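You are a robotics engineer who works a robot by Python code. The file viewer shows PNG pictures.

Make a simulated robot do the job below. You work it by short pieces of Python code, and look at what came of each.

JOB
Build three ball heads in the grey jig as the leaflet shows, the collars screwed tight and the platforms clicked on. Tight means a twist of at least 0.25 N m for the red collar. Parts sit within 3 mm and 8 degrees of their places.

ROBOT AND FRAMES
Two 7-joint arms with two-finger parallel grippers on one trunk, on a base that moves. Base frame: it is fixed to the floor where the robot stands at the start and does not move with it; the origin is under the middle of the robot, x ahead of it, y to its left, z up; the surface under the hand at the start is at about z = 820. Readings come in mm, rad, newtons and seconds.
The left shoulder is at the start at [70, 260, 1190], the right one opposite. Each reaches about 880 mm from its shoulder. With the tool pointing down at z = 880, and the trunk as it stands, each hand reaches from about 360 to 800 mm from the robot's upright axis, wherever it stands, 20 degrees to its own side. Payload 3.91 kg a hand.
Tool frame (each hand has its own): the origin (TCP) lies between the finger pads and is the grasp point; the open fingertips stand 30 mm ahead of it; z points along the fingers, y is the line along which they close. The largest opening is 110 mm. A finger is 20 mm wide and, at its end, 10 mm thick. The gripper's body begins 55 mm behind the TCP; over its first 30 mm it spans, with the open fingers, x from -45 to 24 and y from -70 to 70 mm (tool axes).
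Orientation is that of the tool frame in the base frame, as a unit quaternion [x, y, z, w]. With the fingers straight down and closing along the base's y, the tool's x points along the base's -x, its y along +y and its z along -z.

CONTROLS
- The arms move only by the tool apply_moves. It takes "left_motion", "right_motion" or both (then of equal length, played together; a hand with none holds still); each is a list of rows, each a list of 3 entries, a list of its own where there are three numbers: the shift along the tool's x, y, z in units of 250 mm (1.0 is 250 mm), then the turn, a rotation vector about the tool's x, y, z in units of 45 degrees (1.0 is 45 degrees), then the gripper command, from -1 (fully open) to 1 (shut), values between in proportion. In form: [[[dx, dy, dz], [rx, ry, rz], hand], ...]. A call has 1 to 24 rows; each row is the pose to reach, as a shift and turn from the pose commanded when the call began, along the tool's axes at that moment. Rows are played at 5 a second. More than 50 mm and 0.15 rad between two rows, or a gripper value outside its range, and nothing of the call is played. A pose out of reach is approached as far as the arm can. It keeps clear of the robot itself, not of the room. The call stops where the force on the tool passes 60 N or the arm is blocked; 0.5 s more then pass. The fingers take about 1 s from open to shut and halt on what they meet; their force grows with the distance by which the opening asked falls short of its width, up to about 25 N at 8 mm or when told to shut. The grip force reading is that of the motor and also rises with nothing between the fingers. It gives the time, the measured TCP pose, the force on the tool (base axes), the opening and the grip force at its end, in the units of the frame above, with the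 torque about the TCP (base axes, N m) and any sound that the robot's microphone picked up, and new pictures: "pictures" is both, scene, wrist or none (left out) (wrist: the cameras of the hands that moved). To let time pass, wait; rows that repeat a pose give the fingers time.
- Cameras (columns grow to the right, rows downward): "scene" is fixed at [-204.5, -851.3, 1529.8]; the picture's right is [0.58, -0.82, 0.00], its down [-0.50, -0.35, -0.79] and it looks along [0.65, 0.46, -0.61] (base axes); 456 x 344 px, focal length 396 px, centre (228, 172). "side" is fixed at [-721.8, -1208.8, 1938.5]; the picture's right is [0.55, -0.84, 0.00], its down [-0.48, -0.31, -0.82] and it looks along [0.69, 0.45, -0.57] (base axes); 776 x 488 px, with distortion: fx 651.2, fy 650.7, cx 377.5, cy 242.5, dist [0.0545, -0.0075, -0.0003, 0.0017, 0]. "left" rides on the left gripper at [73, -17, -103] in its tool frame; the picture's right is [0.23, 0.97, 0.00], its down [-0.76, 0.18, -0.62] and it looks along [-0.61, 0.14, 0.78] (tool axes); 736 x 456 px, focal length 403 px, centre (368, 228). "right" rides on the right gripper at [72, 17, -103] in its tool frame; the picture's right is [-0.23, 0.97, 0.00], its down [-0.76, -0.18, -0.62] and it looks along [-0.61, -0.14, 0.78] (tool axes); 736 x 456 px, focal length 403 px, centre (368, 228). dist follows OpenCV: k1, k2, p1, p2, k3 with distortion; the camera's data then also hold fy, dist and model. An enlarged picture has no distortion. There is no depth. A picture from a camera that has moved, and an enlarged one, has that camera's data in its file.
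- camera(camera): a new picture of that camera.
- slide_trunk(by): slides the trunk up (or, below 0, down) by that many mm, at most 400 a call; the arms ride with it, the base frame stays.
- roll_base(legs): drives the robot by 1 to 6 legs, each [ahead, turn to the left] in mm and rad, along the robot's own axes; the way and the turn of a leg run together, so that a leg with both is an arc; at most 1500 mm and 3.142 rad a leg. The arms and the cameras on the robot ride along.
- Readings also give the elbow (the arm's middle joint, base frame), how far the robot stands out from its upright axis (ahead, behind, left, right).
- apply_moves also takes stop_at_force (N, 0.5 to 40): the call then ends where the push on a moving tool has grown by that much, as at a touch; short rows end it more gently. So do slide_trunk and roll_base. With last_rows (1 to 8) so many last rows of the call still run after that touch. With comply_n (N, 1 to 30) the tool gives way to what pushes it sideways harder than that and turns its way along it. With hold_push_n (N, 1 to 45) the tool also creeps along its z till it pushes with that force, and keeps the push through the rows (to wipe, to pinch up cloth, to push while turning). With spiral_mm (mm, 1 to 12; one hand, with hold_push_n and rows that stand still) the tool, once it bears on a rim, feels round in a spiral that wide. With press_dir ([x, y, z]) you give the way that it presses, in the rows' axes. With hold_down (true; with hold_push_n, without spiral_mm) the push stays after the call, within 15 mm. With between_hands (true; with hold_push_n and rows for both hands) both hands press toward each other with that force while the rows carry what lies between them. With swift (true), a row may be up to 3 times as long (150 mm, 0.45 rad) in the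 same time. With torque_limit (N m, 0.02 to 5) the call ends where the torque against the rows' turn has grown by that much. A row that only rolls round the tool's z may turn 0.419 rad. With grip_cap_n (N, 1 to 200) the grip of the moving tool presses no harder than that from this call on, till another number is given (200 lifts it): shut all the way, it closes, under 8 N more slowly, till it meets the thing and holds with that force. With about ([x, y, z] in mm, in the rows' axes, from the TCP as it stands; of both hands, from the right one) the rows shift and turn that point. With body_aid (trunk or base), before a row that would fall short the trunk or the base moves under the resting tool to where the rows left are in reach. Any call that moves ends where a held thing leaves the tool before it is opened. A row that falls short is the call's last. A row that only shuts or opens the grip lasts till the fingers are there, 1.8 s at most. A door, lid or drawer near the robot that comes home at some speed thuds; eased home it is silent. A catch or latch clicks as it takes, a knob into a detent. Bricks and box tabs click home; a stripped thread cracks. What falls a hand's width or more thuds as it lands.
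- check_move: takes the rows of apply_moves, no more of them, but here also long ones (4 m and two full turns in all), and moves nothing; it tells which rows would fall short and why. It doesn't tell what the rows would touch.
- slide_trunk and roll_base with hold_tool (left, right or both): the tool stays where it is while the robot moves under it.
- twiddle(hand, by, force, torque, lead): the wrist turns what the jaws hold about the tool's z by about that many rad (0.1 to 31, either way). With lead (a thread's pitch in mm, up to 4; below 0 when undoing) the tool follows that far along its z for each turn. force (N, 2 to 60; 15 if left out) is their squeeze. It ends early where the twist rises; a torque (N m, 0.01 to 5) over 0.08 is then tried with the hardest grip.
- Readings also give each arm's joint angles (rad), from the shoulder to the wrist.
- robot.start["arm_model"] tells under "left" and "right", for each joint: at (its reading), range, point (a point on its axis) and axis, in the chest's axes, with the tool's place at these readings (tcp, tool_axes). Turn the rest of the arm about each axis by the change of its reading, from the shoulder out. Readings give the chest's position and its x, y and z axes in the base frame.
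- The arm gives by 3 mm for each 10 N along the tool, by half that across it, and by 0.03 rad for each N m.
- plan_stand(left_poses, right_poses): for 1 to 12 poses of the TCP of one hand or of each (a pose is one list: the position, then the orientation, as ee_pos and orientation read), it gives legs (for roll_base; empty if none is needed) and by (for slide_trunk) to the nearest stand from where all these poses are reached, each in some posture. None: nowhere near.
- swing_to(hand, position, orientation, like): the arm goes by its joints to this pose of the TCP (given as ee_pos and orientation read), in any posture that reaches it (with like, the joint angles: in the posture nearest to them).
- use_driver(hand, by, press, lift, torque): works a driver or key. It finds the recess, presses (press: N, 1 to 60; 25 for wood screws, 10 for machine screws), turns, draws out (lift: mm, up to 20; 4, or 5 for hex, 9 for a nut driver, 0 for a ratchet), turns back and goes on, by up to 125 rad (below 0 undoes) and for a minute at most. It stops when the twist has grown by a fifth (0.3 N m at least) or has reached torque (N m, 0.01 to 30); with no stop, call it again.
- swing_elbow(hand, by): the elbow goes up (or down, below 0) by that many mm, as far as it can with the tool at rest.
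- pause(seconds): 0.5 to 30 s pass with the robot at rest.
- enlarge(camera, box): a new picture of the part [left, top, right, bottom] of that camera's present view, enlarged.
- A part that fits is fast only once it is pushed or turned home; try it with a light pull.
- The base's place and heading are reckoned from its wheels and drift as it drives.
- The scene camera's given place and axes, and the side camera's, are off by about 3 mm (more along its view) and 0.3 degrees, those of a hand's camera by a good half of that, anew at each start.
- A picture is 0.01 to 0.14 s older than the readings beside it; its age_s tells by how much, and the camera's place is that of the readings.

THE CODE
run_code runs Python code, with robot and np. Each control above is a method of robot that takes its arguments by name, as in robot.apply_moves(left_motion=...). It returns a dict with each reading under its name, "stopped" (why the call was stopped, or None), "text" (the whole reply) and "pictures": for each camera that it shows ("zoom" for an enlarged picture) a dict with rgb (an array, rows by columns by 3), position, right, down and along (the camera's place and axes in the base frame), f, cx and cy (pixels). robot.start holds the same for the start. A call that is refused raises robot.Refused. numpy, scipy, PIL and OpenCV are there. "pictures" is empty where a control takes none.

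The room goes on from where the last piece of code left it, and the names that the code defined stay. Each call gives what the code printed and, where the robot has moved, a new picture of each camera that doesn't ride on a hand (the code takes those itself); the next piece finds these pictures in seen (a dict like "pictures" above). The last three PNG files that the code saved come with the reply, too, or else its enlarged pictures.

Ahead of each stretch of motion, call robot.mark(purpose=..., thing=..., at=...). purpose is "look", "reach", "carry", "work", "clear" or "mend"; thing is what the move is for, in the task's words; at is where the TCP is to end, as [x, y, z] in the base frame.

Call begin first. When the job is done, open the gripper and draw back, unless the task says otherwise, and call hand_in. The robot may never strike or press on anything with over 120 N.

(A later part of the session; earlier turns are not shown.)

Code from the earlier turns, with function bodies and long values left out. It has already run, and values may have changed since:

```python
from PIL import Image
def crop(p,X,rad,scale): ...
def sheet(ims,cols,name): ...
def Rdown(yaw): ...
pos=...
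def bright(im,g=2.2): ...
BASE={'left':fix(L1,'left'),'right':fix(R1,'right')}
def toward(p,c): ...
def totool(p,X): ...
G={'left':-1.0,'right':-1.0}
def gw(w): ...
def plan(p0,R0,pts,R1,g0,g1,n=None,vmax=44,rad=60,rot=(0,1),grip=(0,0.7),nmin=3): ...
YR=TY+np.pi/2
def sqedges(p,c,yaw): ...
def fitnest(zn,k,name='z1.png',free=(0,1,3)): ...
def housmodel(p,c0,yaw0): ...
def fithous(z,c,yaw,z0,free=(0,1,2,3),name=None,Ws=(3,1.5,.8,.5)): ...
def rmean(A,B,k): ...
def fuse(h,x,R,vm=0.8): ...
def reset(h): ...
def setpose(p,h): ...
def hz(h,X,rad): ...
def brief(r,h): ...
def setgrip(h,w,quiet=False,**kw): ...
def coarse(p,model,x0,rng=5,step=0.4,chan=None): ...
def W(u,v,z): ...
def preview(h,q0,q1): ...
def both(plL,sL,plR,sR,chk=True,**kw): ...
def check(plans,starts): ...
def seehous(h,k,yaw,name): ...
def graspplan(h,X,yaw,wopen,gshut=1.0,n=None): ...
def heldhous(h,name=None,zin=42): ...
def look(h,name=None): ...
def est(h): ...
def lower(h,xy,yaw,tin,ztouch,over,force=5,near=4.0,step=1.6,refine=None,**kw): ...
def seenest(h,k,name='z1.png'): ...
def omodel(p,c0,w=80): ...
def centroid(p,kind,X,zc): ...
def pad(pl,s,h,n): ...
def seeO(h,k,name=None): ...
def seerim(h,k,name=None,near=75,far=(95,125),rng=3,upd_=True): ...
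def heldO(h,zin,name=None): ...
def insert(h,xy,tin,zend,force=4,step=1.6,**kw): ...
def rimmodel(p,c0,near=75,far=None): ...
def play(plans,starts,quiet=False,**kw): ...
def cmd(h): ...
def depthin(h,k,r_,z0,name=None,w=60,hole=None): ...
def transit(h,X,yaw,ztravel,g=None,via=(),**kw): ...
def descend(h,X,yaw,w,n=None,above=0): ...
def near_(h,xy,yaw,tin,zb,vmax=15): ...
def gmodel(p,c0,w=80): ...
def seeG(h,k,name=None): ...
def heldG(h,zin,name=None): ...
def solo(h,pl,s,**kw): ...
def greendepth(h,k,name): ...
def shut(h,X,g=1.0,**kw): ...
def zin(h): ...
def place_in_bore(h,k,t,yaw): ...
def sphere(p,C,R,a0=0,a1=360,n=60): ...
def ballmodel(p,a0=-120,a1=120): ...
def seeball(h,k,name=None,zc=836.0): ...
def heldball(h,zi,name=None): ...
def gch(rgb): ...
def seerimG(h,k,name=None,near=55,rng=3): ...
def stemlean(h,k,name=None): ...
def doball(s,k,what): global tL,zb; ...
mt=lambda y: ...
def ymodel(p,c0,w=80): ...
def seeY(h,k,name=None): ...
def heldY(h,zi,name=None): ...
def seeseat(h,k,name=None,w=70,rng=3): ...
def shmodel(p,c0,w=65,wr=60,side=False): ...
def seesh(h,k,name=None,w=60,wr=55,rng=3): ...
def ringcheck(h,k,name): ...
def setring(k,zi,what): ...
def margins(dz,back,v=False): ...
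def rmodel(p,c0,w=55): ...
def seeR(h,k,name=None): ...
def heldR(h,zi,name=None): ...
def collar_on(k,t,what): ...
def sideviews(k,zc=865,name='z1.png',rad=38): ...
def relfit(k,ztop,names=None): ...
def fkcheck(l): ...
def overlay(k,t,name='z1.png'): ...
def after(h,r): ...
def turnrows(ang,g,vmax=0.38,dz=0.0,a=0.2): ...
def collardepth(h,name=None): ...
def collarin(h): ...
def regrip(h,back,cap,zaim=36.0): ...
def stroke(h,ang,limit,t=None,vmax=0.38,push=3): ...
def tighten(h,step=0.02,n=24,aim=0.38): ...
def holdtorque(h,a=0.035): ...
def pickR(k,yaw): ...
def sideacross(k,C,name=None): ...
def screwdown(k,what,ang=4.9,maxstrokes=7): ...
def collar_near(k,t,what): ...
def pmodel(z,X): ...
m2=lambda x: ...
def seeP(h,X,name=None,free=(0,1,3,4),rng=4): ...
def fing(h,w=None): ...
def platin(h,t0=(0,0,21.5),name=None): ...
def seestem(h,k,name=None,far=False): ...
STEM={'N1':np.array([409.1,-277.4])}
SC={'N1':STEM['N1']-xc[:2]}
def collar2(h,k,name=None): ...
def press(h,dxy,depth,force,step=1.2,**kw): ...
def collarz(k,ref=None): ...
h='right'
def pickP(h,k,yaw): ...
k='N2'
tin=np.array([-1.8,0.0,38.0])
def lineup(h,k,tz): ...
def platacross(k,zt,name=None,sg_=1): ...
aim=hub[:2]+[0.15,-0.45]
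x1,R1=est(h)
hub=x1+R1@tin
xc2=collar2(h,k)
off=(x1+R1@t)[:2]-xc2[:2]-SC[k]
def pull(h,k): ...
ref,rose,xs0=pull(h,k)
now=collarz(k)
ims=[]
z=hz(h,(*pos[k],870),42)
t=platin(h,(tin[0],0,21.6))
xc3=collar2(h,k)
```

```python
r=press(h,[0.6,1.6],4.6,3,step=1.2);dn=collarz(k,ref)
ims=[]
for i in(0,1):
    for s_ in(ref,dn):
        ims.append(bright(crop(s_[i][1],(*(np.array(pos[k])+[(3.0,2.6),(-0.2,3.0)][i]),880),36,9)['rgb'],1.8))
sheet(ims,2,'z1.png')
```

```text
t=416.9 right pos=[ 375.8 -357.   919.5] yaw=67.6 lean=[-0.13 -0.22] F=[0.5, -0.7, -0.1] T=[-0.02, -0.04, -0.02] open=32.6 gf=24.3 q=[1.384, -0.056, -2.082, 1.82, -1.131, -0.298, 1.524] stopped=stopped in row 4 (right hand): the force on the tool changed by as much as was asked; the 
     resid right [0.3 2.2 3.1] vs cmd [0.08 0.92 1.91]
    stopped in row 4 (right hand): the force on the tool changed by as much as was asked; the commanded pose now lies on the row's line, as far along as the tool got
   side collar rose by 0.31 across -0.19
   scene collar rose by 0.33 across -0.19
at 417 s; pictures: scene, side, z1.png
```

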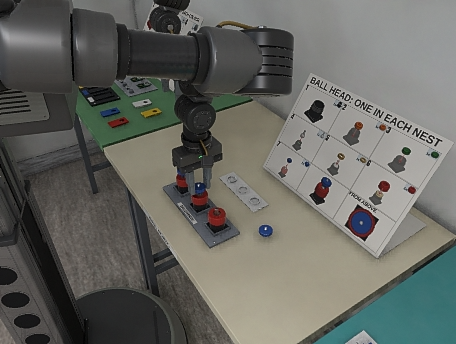

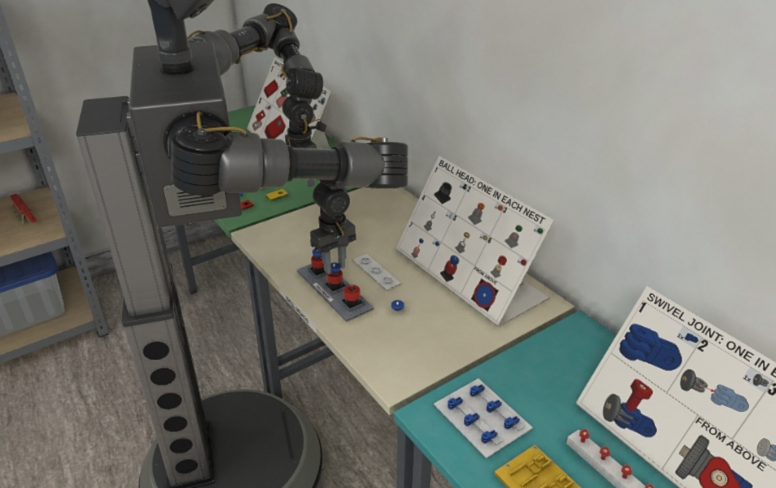

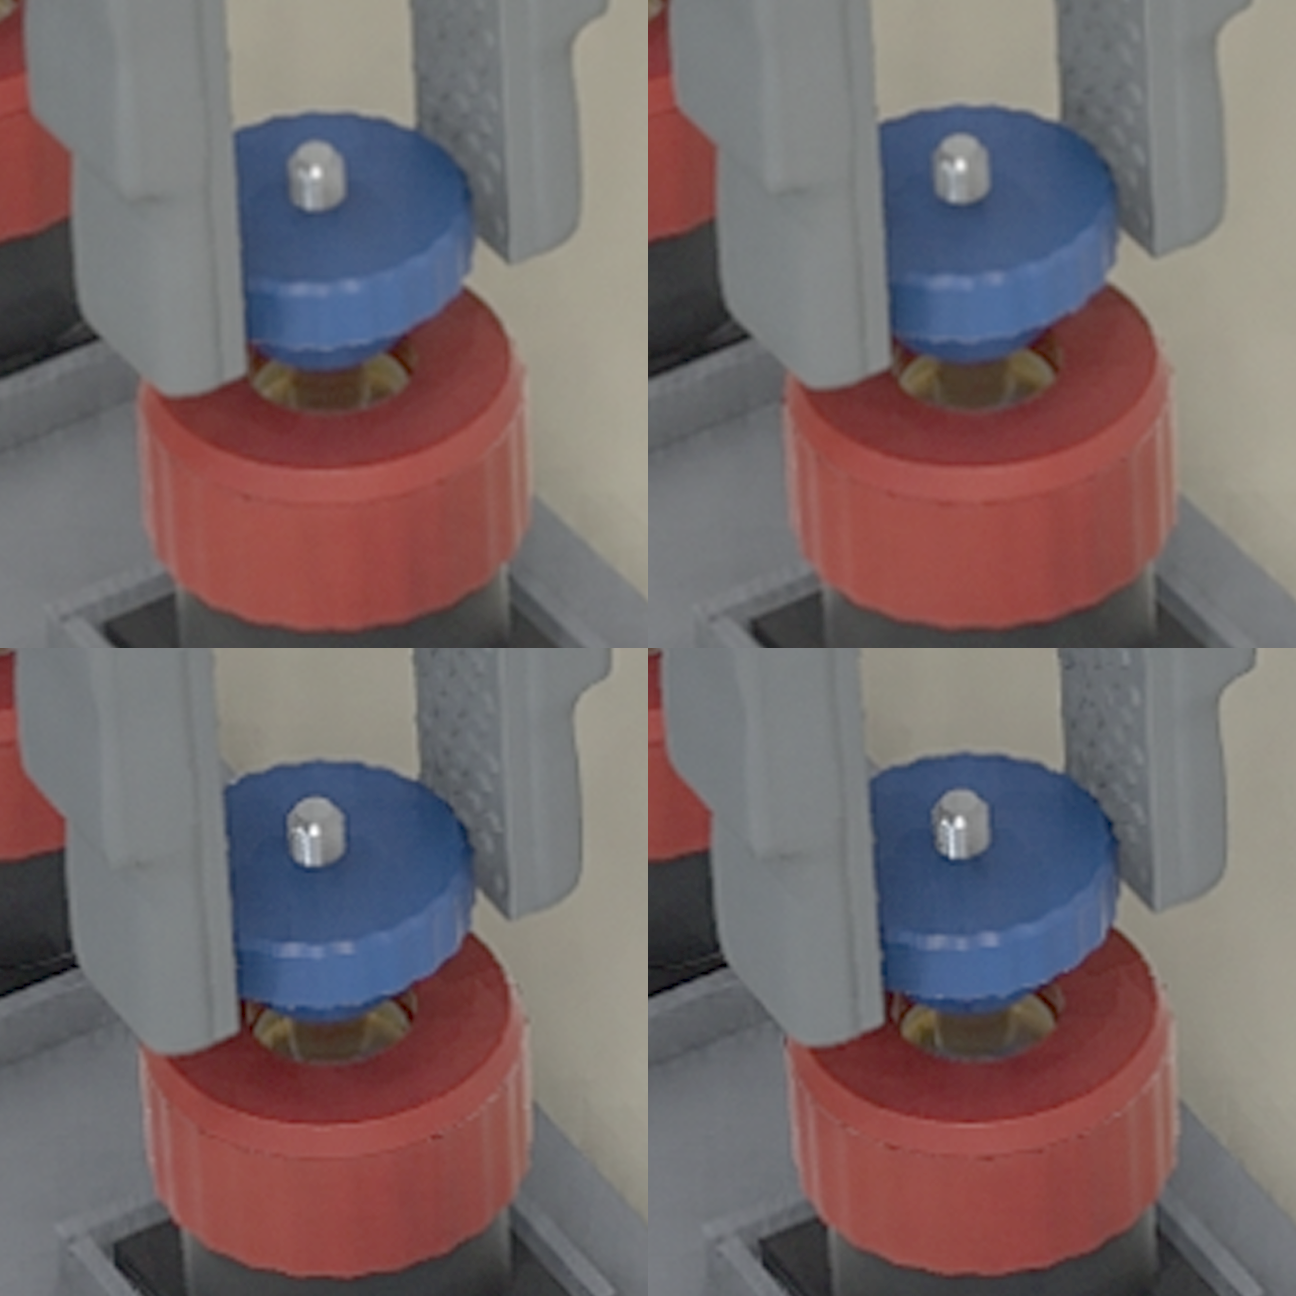

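```python
robot.mark(purpose='clear',thing='blue platform',at=[375.8,-357,965])
r=setgrip(h,56)
X=np.r_[np.array(pos['P2'])+[-2,-1],905.]
x0,R0=cmd(h)
pl=plan(x0,R0,[np.r_[x0[:2],975],np.r_[X[:2],955],X],Rdown(YR),G[h],gw(56),vmax=34,rad=32)
print([np.round(w[0]).tolist() for w in pl])
robot.mark(purpose='reach',thing='blue platform',at=[X[0],X[1],857.5])
r=solo(h,pl,(x0,R0))
x,z=seeP(h,(*pos['P2'],837),'z1.png',rng=5)
sideviews('N2',872,'z2.png',rad=42)
```

```text
t=417.6 right pos=[ 376.  -357.   919.4] yaw=67.6 lean=[-0.13 -0.22] F=[-0.26, 0.01, 0.36] T=[0.0, -0.02, 0.01] open=55.6 gf=0.0 q=[1.384, -0.058, -2.082, 1.819, -1.131, -0.298, 1.524] stopped=
[[376.0, -358.0, 924.0], [376.0, -358.0, 937.0], [376.0, -361.0, 958.0], [379.0, -387.0, 970.0], [383.0, -418.0, 968.0], [386.0, -449.0, 965.0], [390.0, -480.0, 962.0], [393.0, -511.0, 958.0], [396.0, -536.0, 943.0], [397.0, -541.0, 922.0], [397.0, -541.0, 909.0], [397.0, -541.0, 905.0]]
check: 12 rows; every row is in reach ; min hand gap 344
t=420.4 right pos=[ 394.8 -540.5  903.1] yaw=67.2 lean=[ 0.32 -0.06] F=[0.0, 0.1, 0.5] T=[0.02, -0.05, -0.01] open=55.6 gf=0.0 q=[1.415, 0.255, -2.107, 1.55, -0.99, -0.143, 0.969] stopped=
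     resid right [-2.1  0.6 -1.9] vs cmd [-2.1  0.6 -1.9]
   platform [ 396.86 -541.31  837.     16.59    6.81] rms 0.129 220 in tool [ 0.02 -1.85 66.11]
at 420 s; pictures: scene, side, z1.png, z2.png
```

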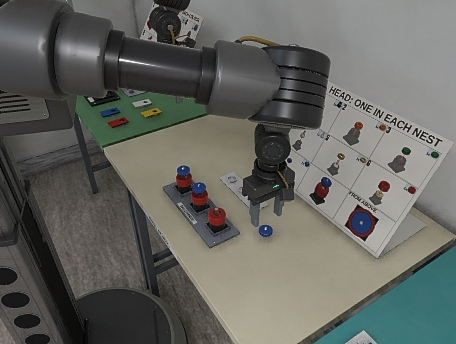

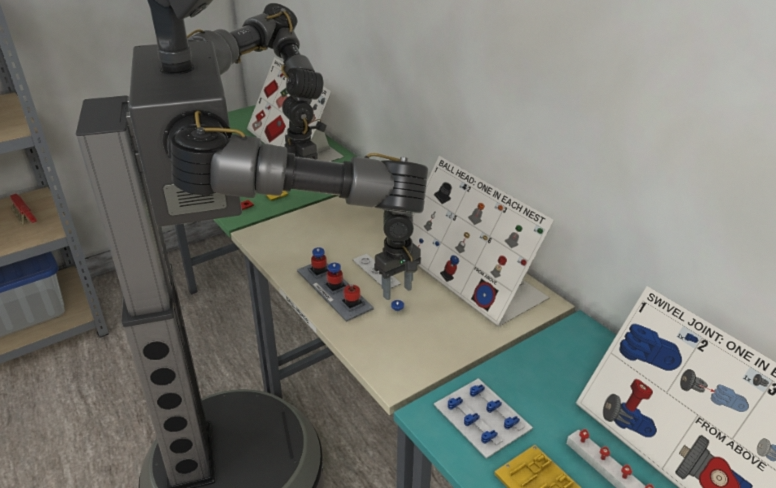

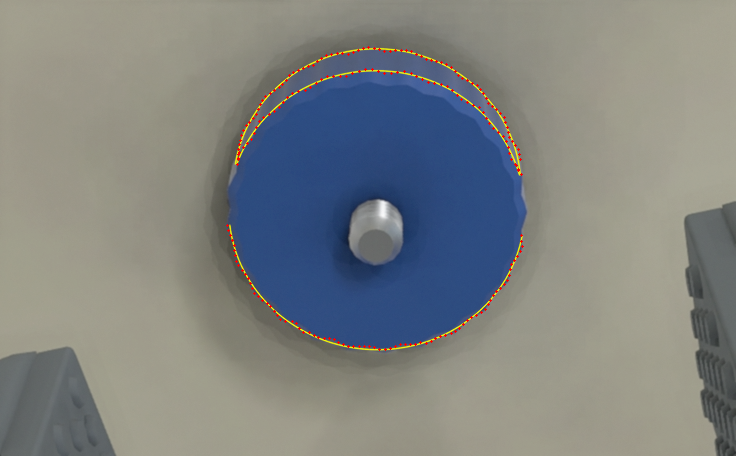

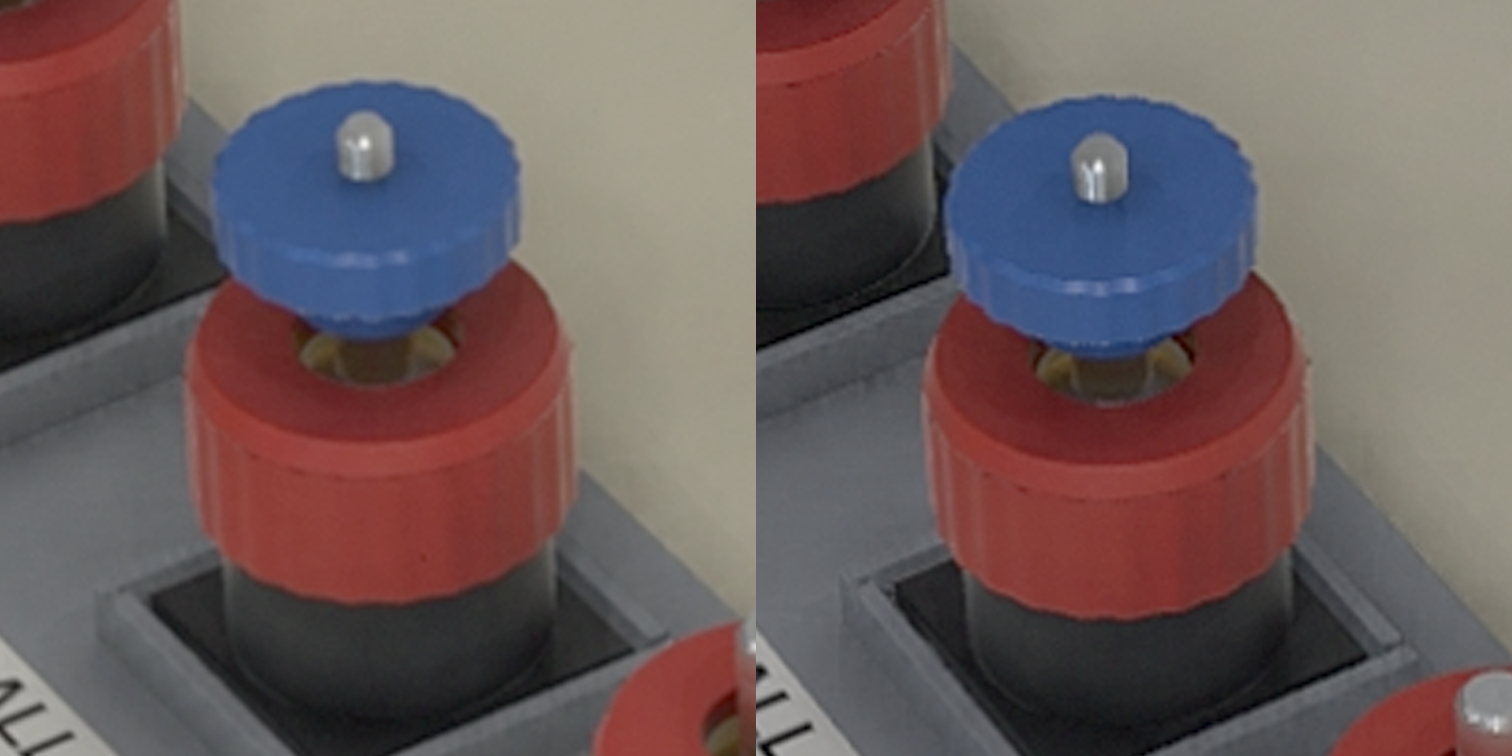

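```python
pos['P2']=tuple(x[:2]+[0.2,0.6])
r,t=pickP(h,'P2',YR)
```

```text
t=421.9 right pos=[ 397.  -543.   855.8] yaw=67.6 lean=[-0.03  0.25] F=[0.3, -0.7, 0.0] T=[-0.02, 0.01, 0.0] open=45.7 gf=0.1 q=[1.342, 0.216, -2.157, 1.421, -0.913, -0.129, 0.894] stopped=
     resid right [-0.06 -2.29 -2.7 ] vs cmd [-0.06 -2.29 -2.7 ]
   platform [ 398.01 -543.    837.     16.47    6.84] rms 0.128 220 in tool [-0.31 -0.98 18.8 ]
   last correction [ 0.65 -0.65  1.04]
t=422.8 right pos=[ 397.6 -542.7  859.8] yaw=67.6 lean=[-0.03  0.25] F=[-0.2, -0.1, 0.4] T=[0.01, 0.0, 0.02] open=32.3 gf=25.0 q=[1.346, 0.216, -2.155, 1.424, -0.916, -0.127, 0.895] stopped=
     resid right [-0.07  0.3   2.2 ] vs cmd [-0.1  -0.66  1.07]
   platform in tool (z fixed) [-0.69 -0.02 22.8 ] [16.65  6.93] 0.128 (r fixed) [-1.36 -0.17 23.94]
at 423 s; pictures: scene, side, z1.png
```

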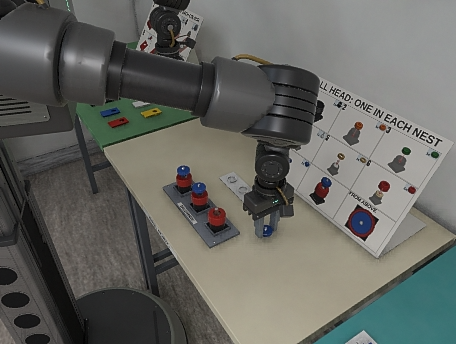

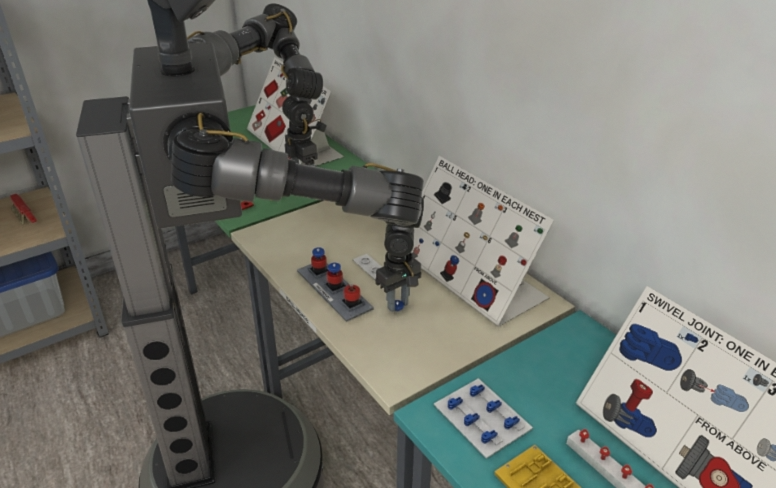

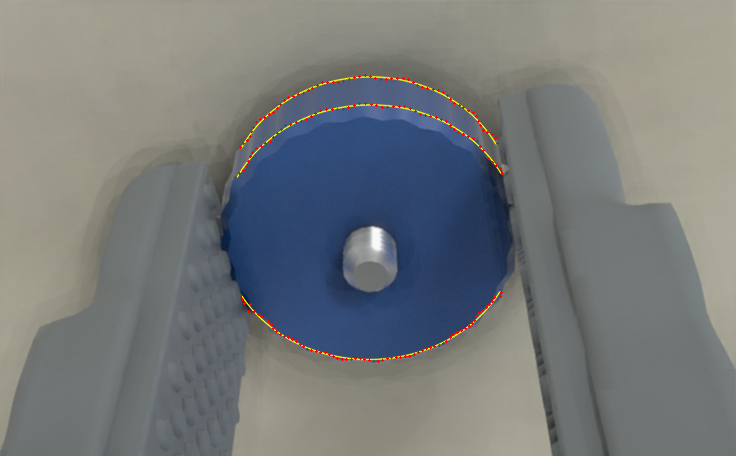

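```python
k='N3';x0,R0=cmd(h)
X=np.r_[np.array(pos[k])+[0.3,1.0]-(Rdown(YR)@[-1.0,0,0])[:2],970.]
pl=plan(x0,R0,[np.r_[x0[:2],972],X],Rdown(YR),G[h],G[h],vmax=28,rad=50)
print([np.round(w[0]).tolist() for w in pl])
robot.mark(purpose='carry',thing='blue platform',at=[X[0],X[1],920.5])
r=solo(h,pl,(x0,R0))
p=look(h)
t=platin(h,(-1.0,0,23.0),name='z1.png');xc,xs=seestem(h,k,'z2.png')
o=platacross(k,est(h)[0][2]-23,'z3.png')
```

```text
[[398.0, -542.0, 863.0], [398.0, -542.0, 875.0], [398.0, -542.0, 896.0], [398.0, -542.0, 923.0], [394.0, -535.0, 949.0], [384.0, -516.0, 965.0], [373.0, -492.0, 970.0], [361.0, -468.0, 971.0], [351.0, -449.0, 970.0], [346.0, -438.0, 970.0], [344.0, -434.0, 970.0]]
check: 11 rows; every row is in reach ; min hand gap 425
t=425.5 right pos=[ 343.4 -434.   971.7] yaw=67.6 lean=[-0.29 -0.19] F=[0.4, -0.1, -0.9] T=[0.01, 0.05, 0.0] open=32.3 gf=24.9 q=[1.51, 0.175, -2.044, 2.025, -1.159, -0.257, 1.477] stopped=
     resid right [-0.52  0.42  1.7 ] vs cmd [-0.52  0.42  1.7 ]
   platform in tool (z fixed) [-1.02 -0.02 23.  ] [16.8   7.22] 0.127 (r fixed) [-0.91  0.   22.87]
   collar [ 343.94 -435.79  876.9 ] 0.128 free z [ 343.68 -436.16  878.68] stem [ 344.24 -434.16  890.2 ] 0.215 stem-collar [0.3  1.63] stem in tool [-0.58 -1.11 81.49]
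numpy/_core/fromnumeric.py:3860: RuntimeWarning: Mean of empty slice.
  return _methods._mean(a, axis=axis, dtype=dtype,
numpy/_core/_methods.py:144: RuntimeWarning: invalid value encountered in scalar divide
  ret = ret.dtype.type(ret / rcount)
   side e2 [ 0.59 -0.81] stem-collar -0.91 disc-collar 0.18 screw-collar 0.0 screw-stem 0.91
   scene e2 [ 0.61 -0.8 ] stem-collar -0.94 disc-collar 0.65 screw-collar 0.0 screw-stem 0.94
at 426 s; pictures: scene, side, z1.png, z2.png, z3.png
```

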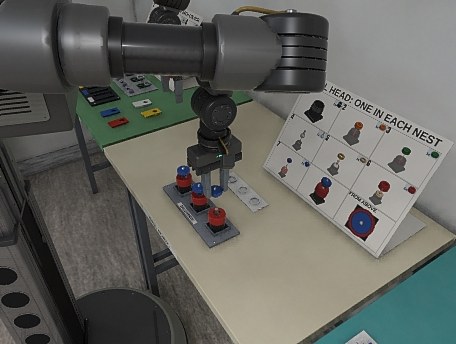

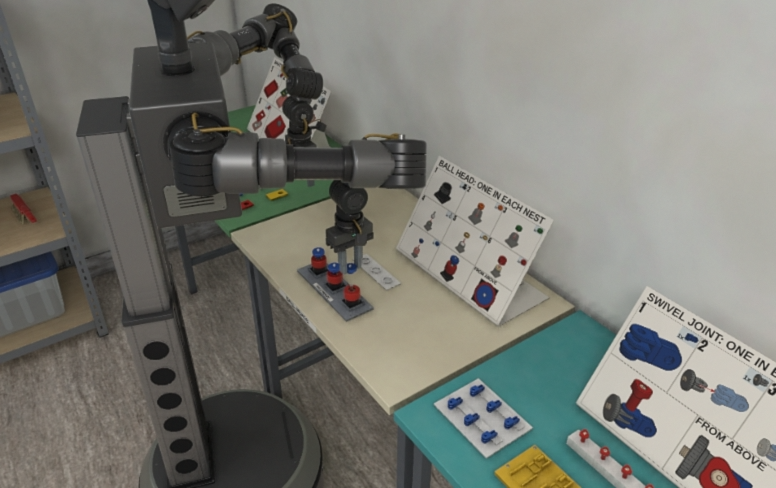

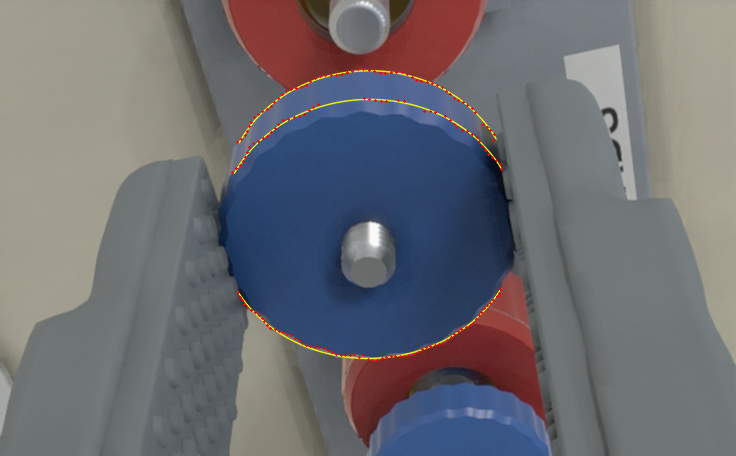

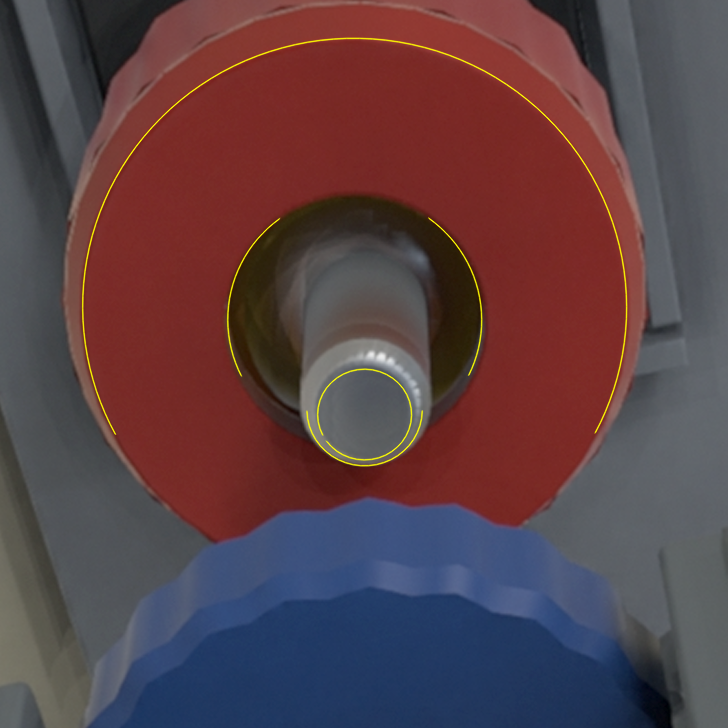

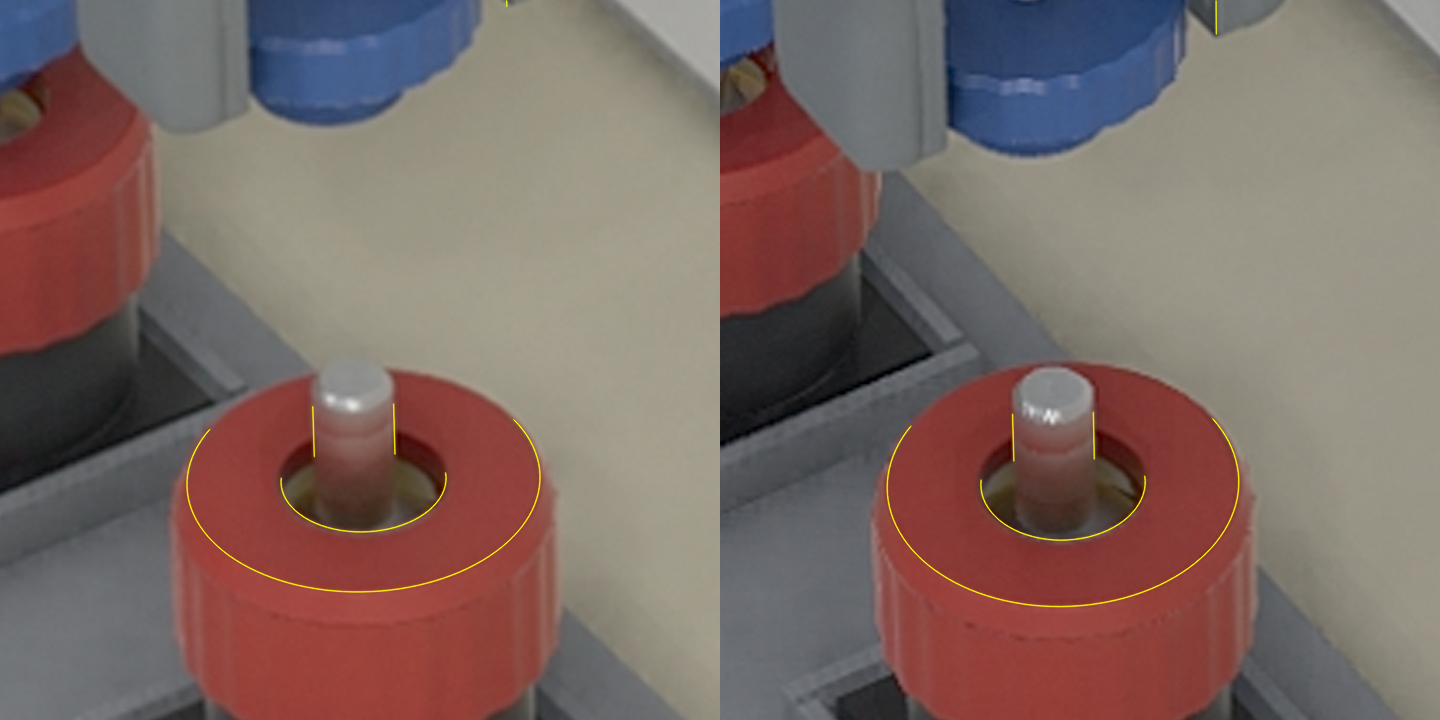

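```python
pos[k]=tuple(xc[:2]);SC[k]=np.array([-0.15,1.1]);STEM[k]=xc[:2]+SC[k]
tin=np.array([-1.0,0.0,39.4])
r=near_(h,STEM[k],YR,tin,891+4.0,vmax=12);brief(r,h)
off,o=lineup(h,k,23.0)
```

```text
resid right [-1.81 -1.49 -0.1 ] vs cmd [-1.81 -1.49 -0.1 ]
t=426.9 right pos=[ 341.6 -437.1  934.3] yaw=67.7 lean=[ 0.19 -0.29] F=[-0.3, 0.2, -0.3] T=[0.01, 0.0, -0.01] open=32.3 gf=24.7 q=[1.44, 0.175, -2.091, 1.95, -1.103, -0.321, 1.4] stopped=
   platform in tool (z fixed) [-1.02 -0.03 23.  ] [16.81  7.19] 0.138 (r fixed) [-0.84  0.02 22.73]
   collar [ 342.47 -436.54  876.9 ] 0.031
by readings [-1.68 -1.68] hub z 894.9 by hand cam [-0.23 -0.84] in tool [ 0.87 -0.11]
   side e2 [ 0.59 -0.81] stem-collar -0.91 disc-collar -0.28 screw-collar -0.34 screw-stem 0.58
   scene e2 [ 0.6 -0.8] stem-collar -0.95 disc-collar -0.35 screw-collar -0.26 screw-stem 0.7
hand cam across [np.float64(0.55), np.float64(0.53)]
at 427 s; pictures: scene, side, z1.png, z2.png
```

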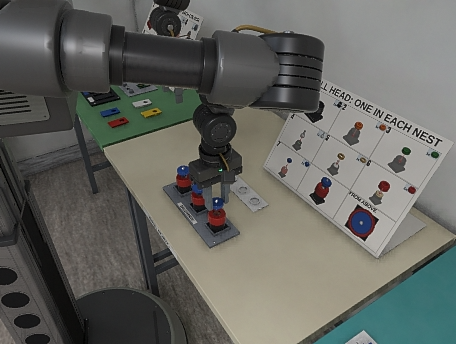

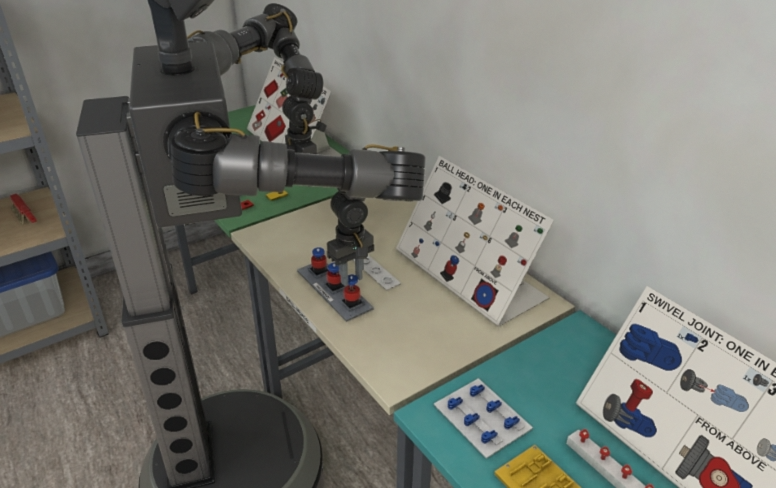

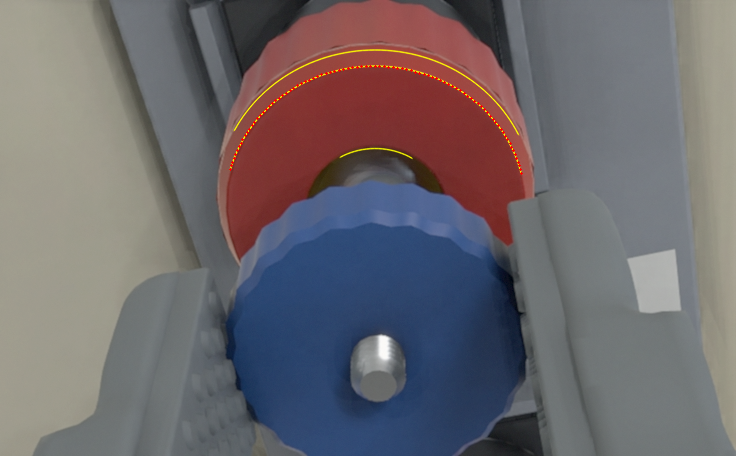

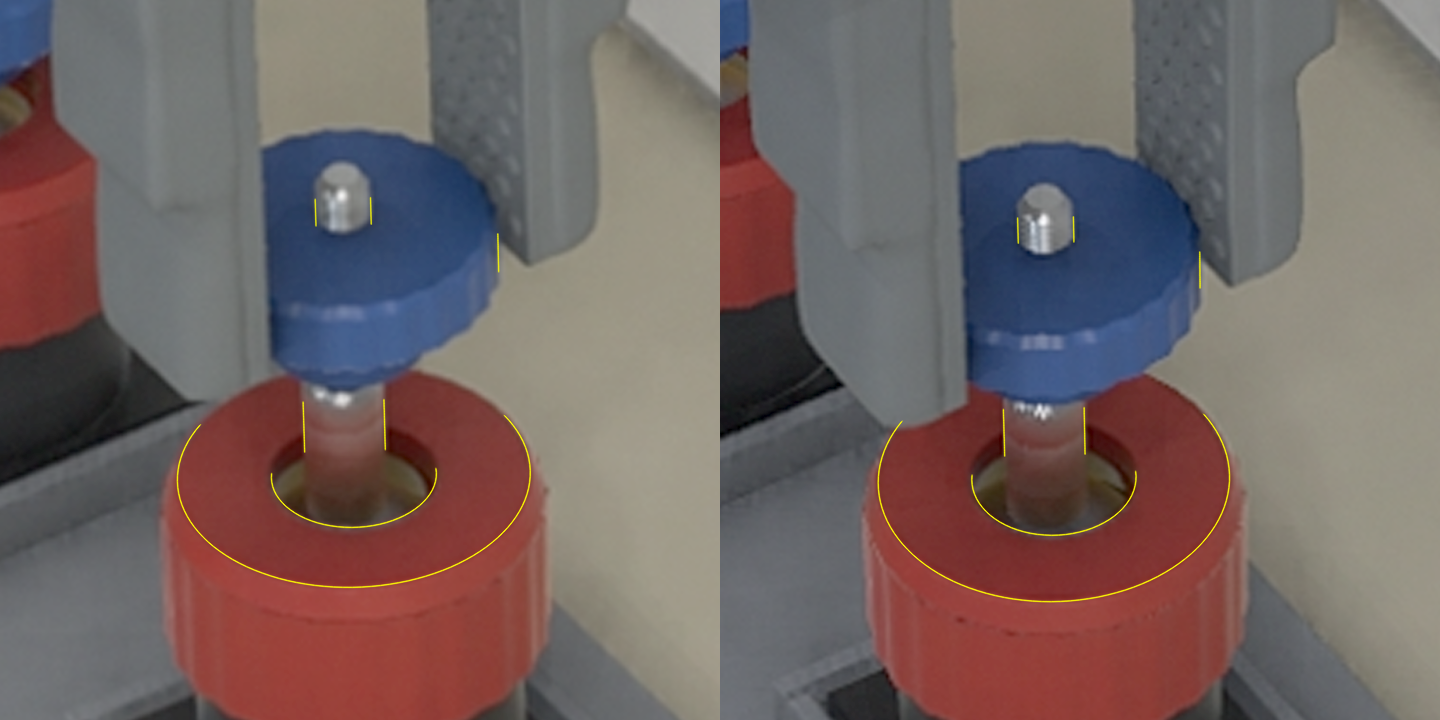

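```python
x1,R1=est(h);hub=x1+R1@tin
aim=hub[:2]+[0.1,0.65]
robot.mark(purpose='work',thing='blue platform',at=[*(x1[:2]+aim-hub[:2]),920])
r=insert(h,aim,tin,879.0,force=8,step=1.7)
snap='snap' in str(r.get('heard'))
x1,R1=est(h);hub=x1+R1@tin
look(h);t=platin(h,(tin[0],0,23),name='z1.png');xc2=collar2(h,k);off=(x1+R1@t)[:2]-xc2[:2];print('disc-collar',off,'snap',snap)
if not snap and hub[2]<885 and abs(t[0]-tin[0])<0.8:
    r=press(h,np.clip(-0.5*off,-0.7,0.7),9,20)
    look(h);t=platin(h,(tin[0],0,23),name='z1.png')
o=platacross(k,est(h)[0][2]-23,'z2.png')
```

```text
last correction [  0.1    0.65 -15.9 ]
t=429.2 right pos=[ 342.1 -434.   920.2] yaw=67.7 lean=[ 0.19 -0.29] F=[-1.0, -1.3, 5.7] T=[-0.03, 0.01, 0.0] open=32.3 gf=25.3 q=[1.408, 0.168, -2.101, 1.915, -1.089, -0.339, 1.374] stopped=
   extra: {'heard': 'snap'}
     resid right [0.4  2.45 1.8 ] vs cmd [-0.87  1.41  1.73]
   held point [ 342.61 -433.27  880.8 ] aim 879.0 tips z 890.2
   platform in tool (z fixed) [-0.79 -0.06 23.  ] [16.61  7.27] 0.122 (r fixed) [-1.44 -0.22 24.18]
   collar [ 342.56 -435.21  876.9 ] 0.026
disc-collar [-0.03  1.81] snap True
   side e2 [ 0.59 -0.81] stem-collar 0.27 disc-collar -1.38 screw-collar -0.05 screw-stem -0.32
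   scene e2 [ 0.6 -0.8] stem-collar 0.37 disc-collar -0.25 screw-collar -0.03 screw-stem -0.4
at 429 s; pictures: scene, side, z1.png, z2.png
```

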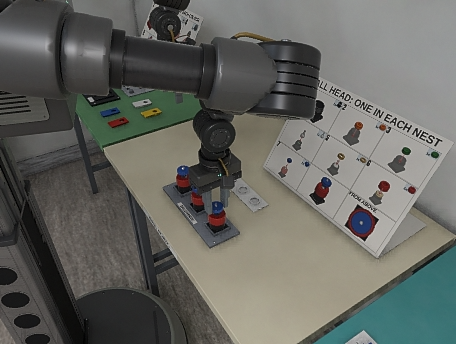

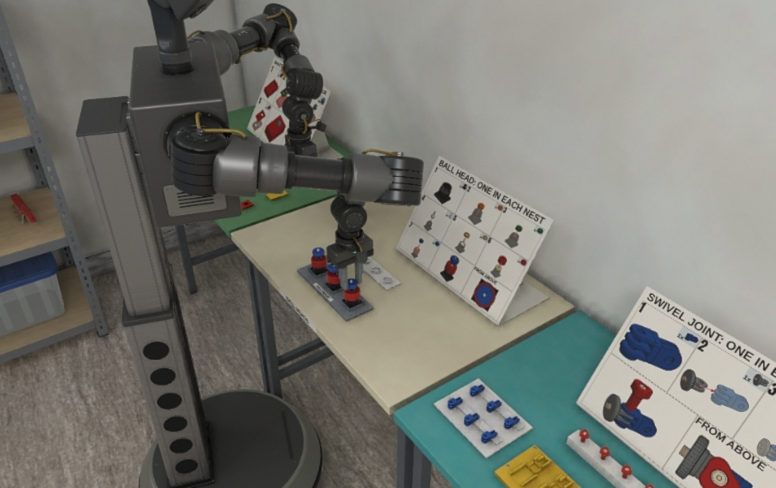

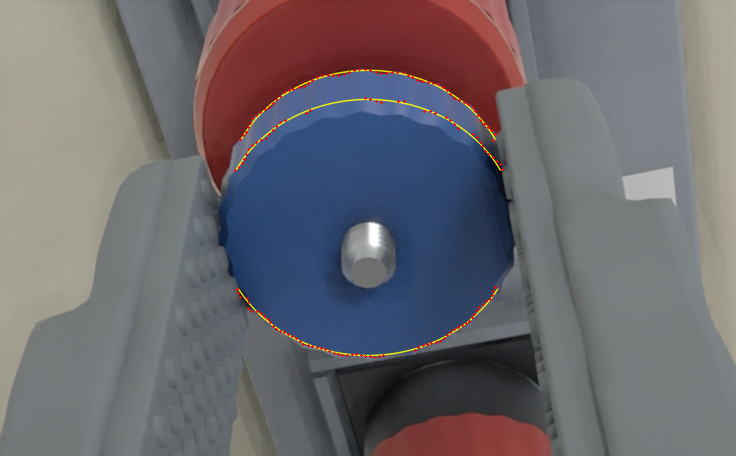

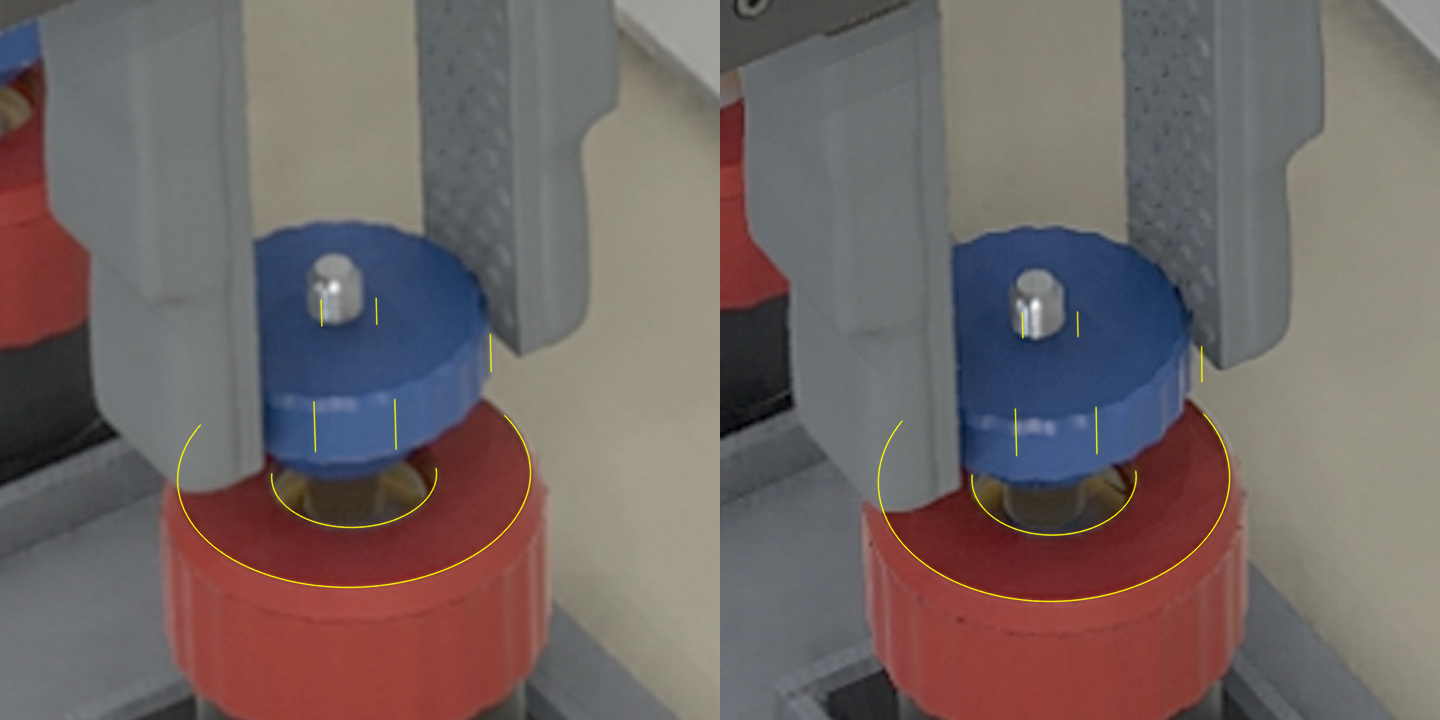

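```python
ref=collarz(k);x1,Rm=est(h);xs0=x1.copy()
pl=[(x1+[0,-dy,d],Rm,G[h]) for dy,d in((0,1.4),(0.3,2.8),(0.8,4.0),(1.0,5.0),(1.0,5.0),(1.0,5.0))]
r=play({h:pl},{h:(x1,Rm)},stop_at_force=12)
up=collarz(k,ref)
def cmp(a,b,name):
    ims=[]
    for i in(0,1):
        for s_ in(a,b):
            ims.append(bright(crop(s_[i][1],(*(np.array(pos[k])+[(3.0,2.6),(-0.2,3.0)][i]),876),40,8)['rgb'],1.8))
    sheet(ims,2,name)
cmp(ref,up,'z1.png')
look(h);t=platin(h,(tin[0],0,23));xc2=collar2(h,k);print(totool(BASE[h],xc2))
```

```text
t=430.6 right pos=[ 343.1 -435.6  923.9] yaw=67.6 lean=[ 0.38 -0.16] F=[0.18, 0.63, -1.56] T=[0.02, -0.05, -0.03] open=32.3 gf=24.5 q=[1.414, 0.175, -2.098, 1.92, -1.091, -0.335, 1.372] stopped=
     resid right [ 1.  -0.6 -1.3] vs cmd [ 0.39  0.39 -0.09]
   side collar rose by 0.04 across 1.79
   scene collar rose by -0.2 across 1.76
   platform in tool (z fixed) [-0.82 -0.07 23.  ] [16.64  7.23] 0.125 (r fixed) [-1.33 -0.18 23.94]
   collar [ 344.09 -436.29  876.9 ] 0.032
[ 0.26 -0.84 47.01]
at 431 s; pictures: scene, side, z1.png
```

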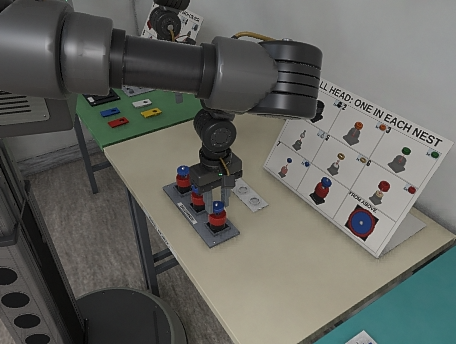

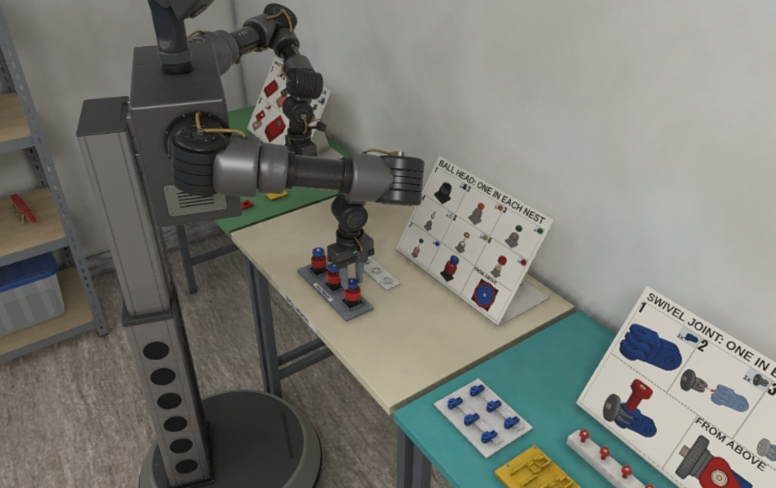

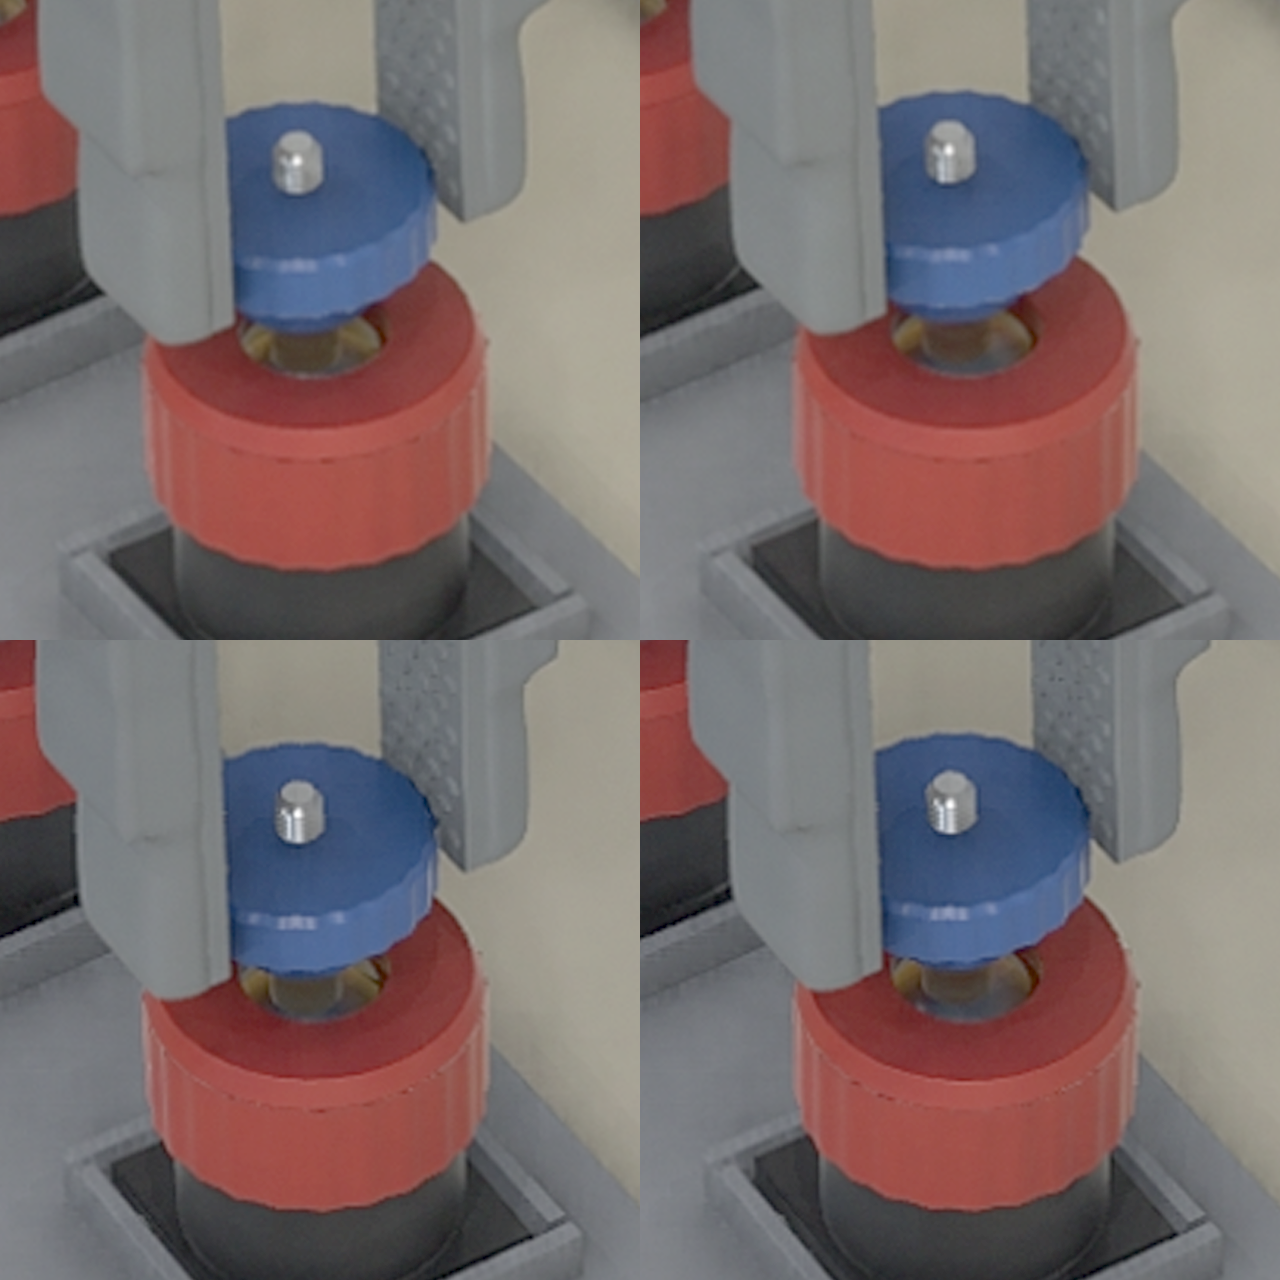

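```python
r=press(h,[0,0],5.0,4,step=1.25);dn=collarz(k,ref);cmp(ref,dn,'z1.png')
look(h);t=platin(h,(tin[0],0,23));xc2=collar2(h,k);x1,R1=est(h);print('disc-collar',(x1+R1@t)[:2]-xc2[:2])
```

```text
t=431.9 right pos=[ 343.3 -435.1  920.5] yaw=67.6 lean=[ 0.19 -0.29] F=[0.1, -0.6, 0.6] T=[0.0, 0.03, -0.01] open=32.3 gf=24.9 q=[1.408, 0.171, -2.1, 1.915, -1.091, -0.337, 1.37] stopped=stopped in row 4 (right hand): the force on the tool changed by as much as was asked; the 
     resid right [0.2 0.5 1.6] vs cmd [0.48 0.77 1.54]
    stopped in row 4 (right hand): the force on the tool changed by as much as was asked; the commanded pose now lies on the row's line, as far along as the tool got
   side collar rose by -0.25 across 0.29
   scene collar rose by -0.32 across 0.24
   platform in tool (z fixed) [-0.82 -0.06 23.  ] [16.62  7.32] 0.119 (r fixed) [-1.39 -0.2  24.04]
   collar [ 343.62 -436.    876.9 ] 0.024
disc-collar [0.12 1.52]
at 432 s; pictures: scene, side, z1.png
```

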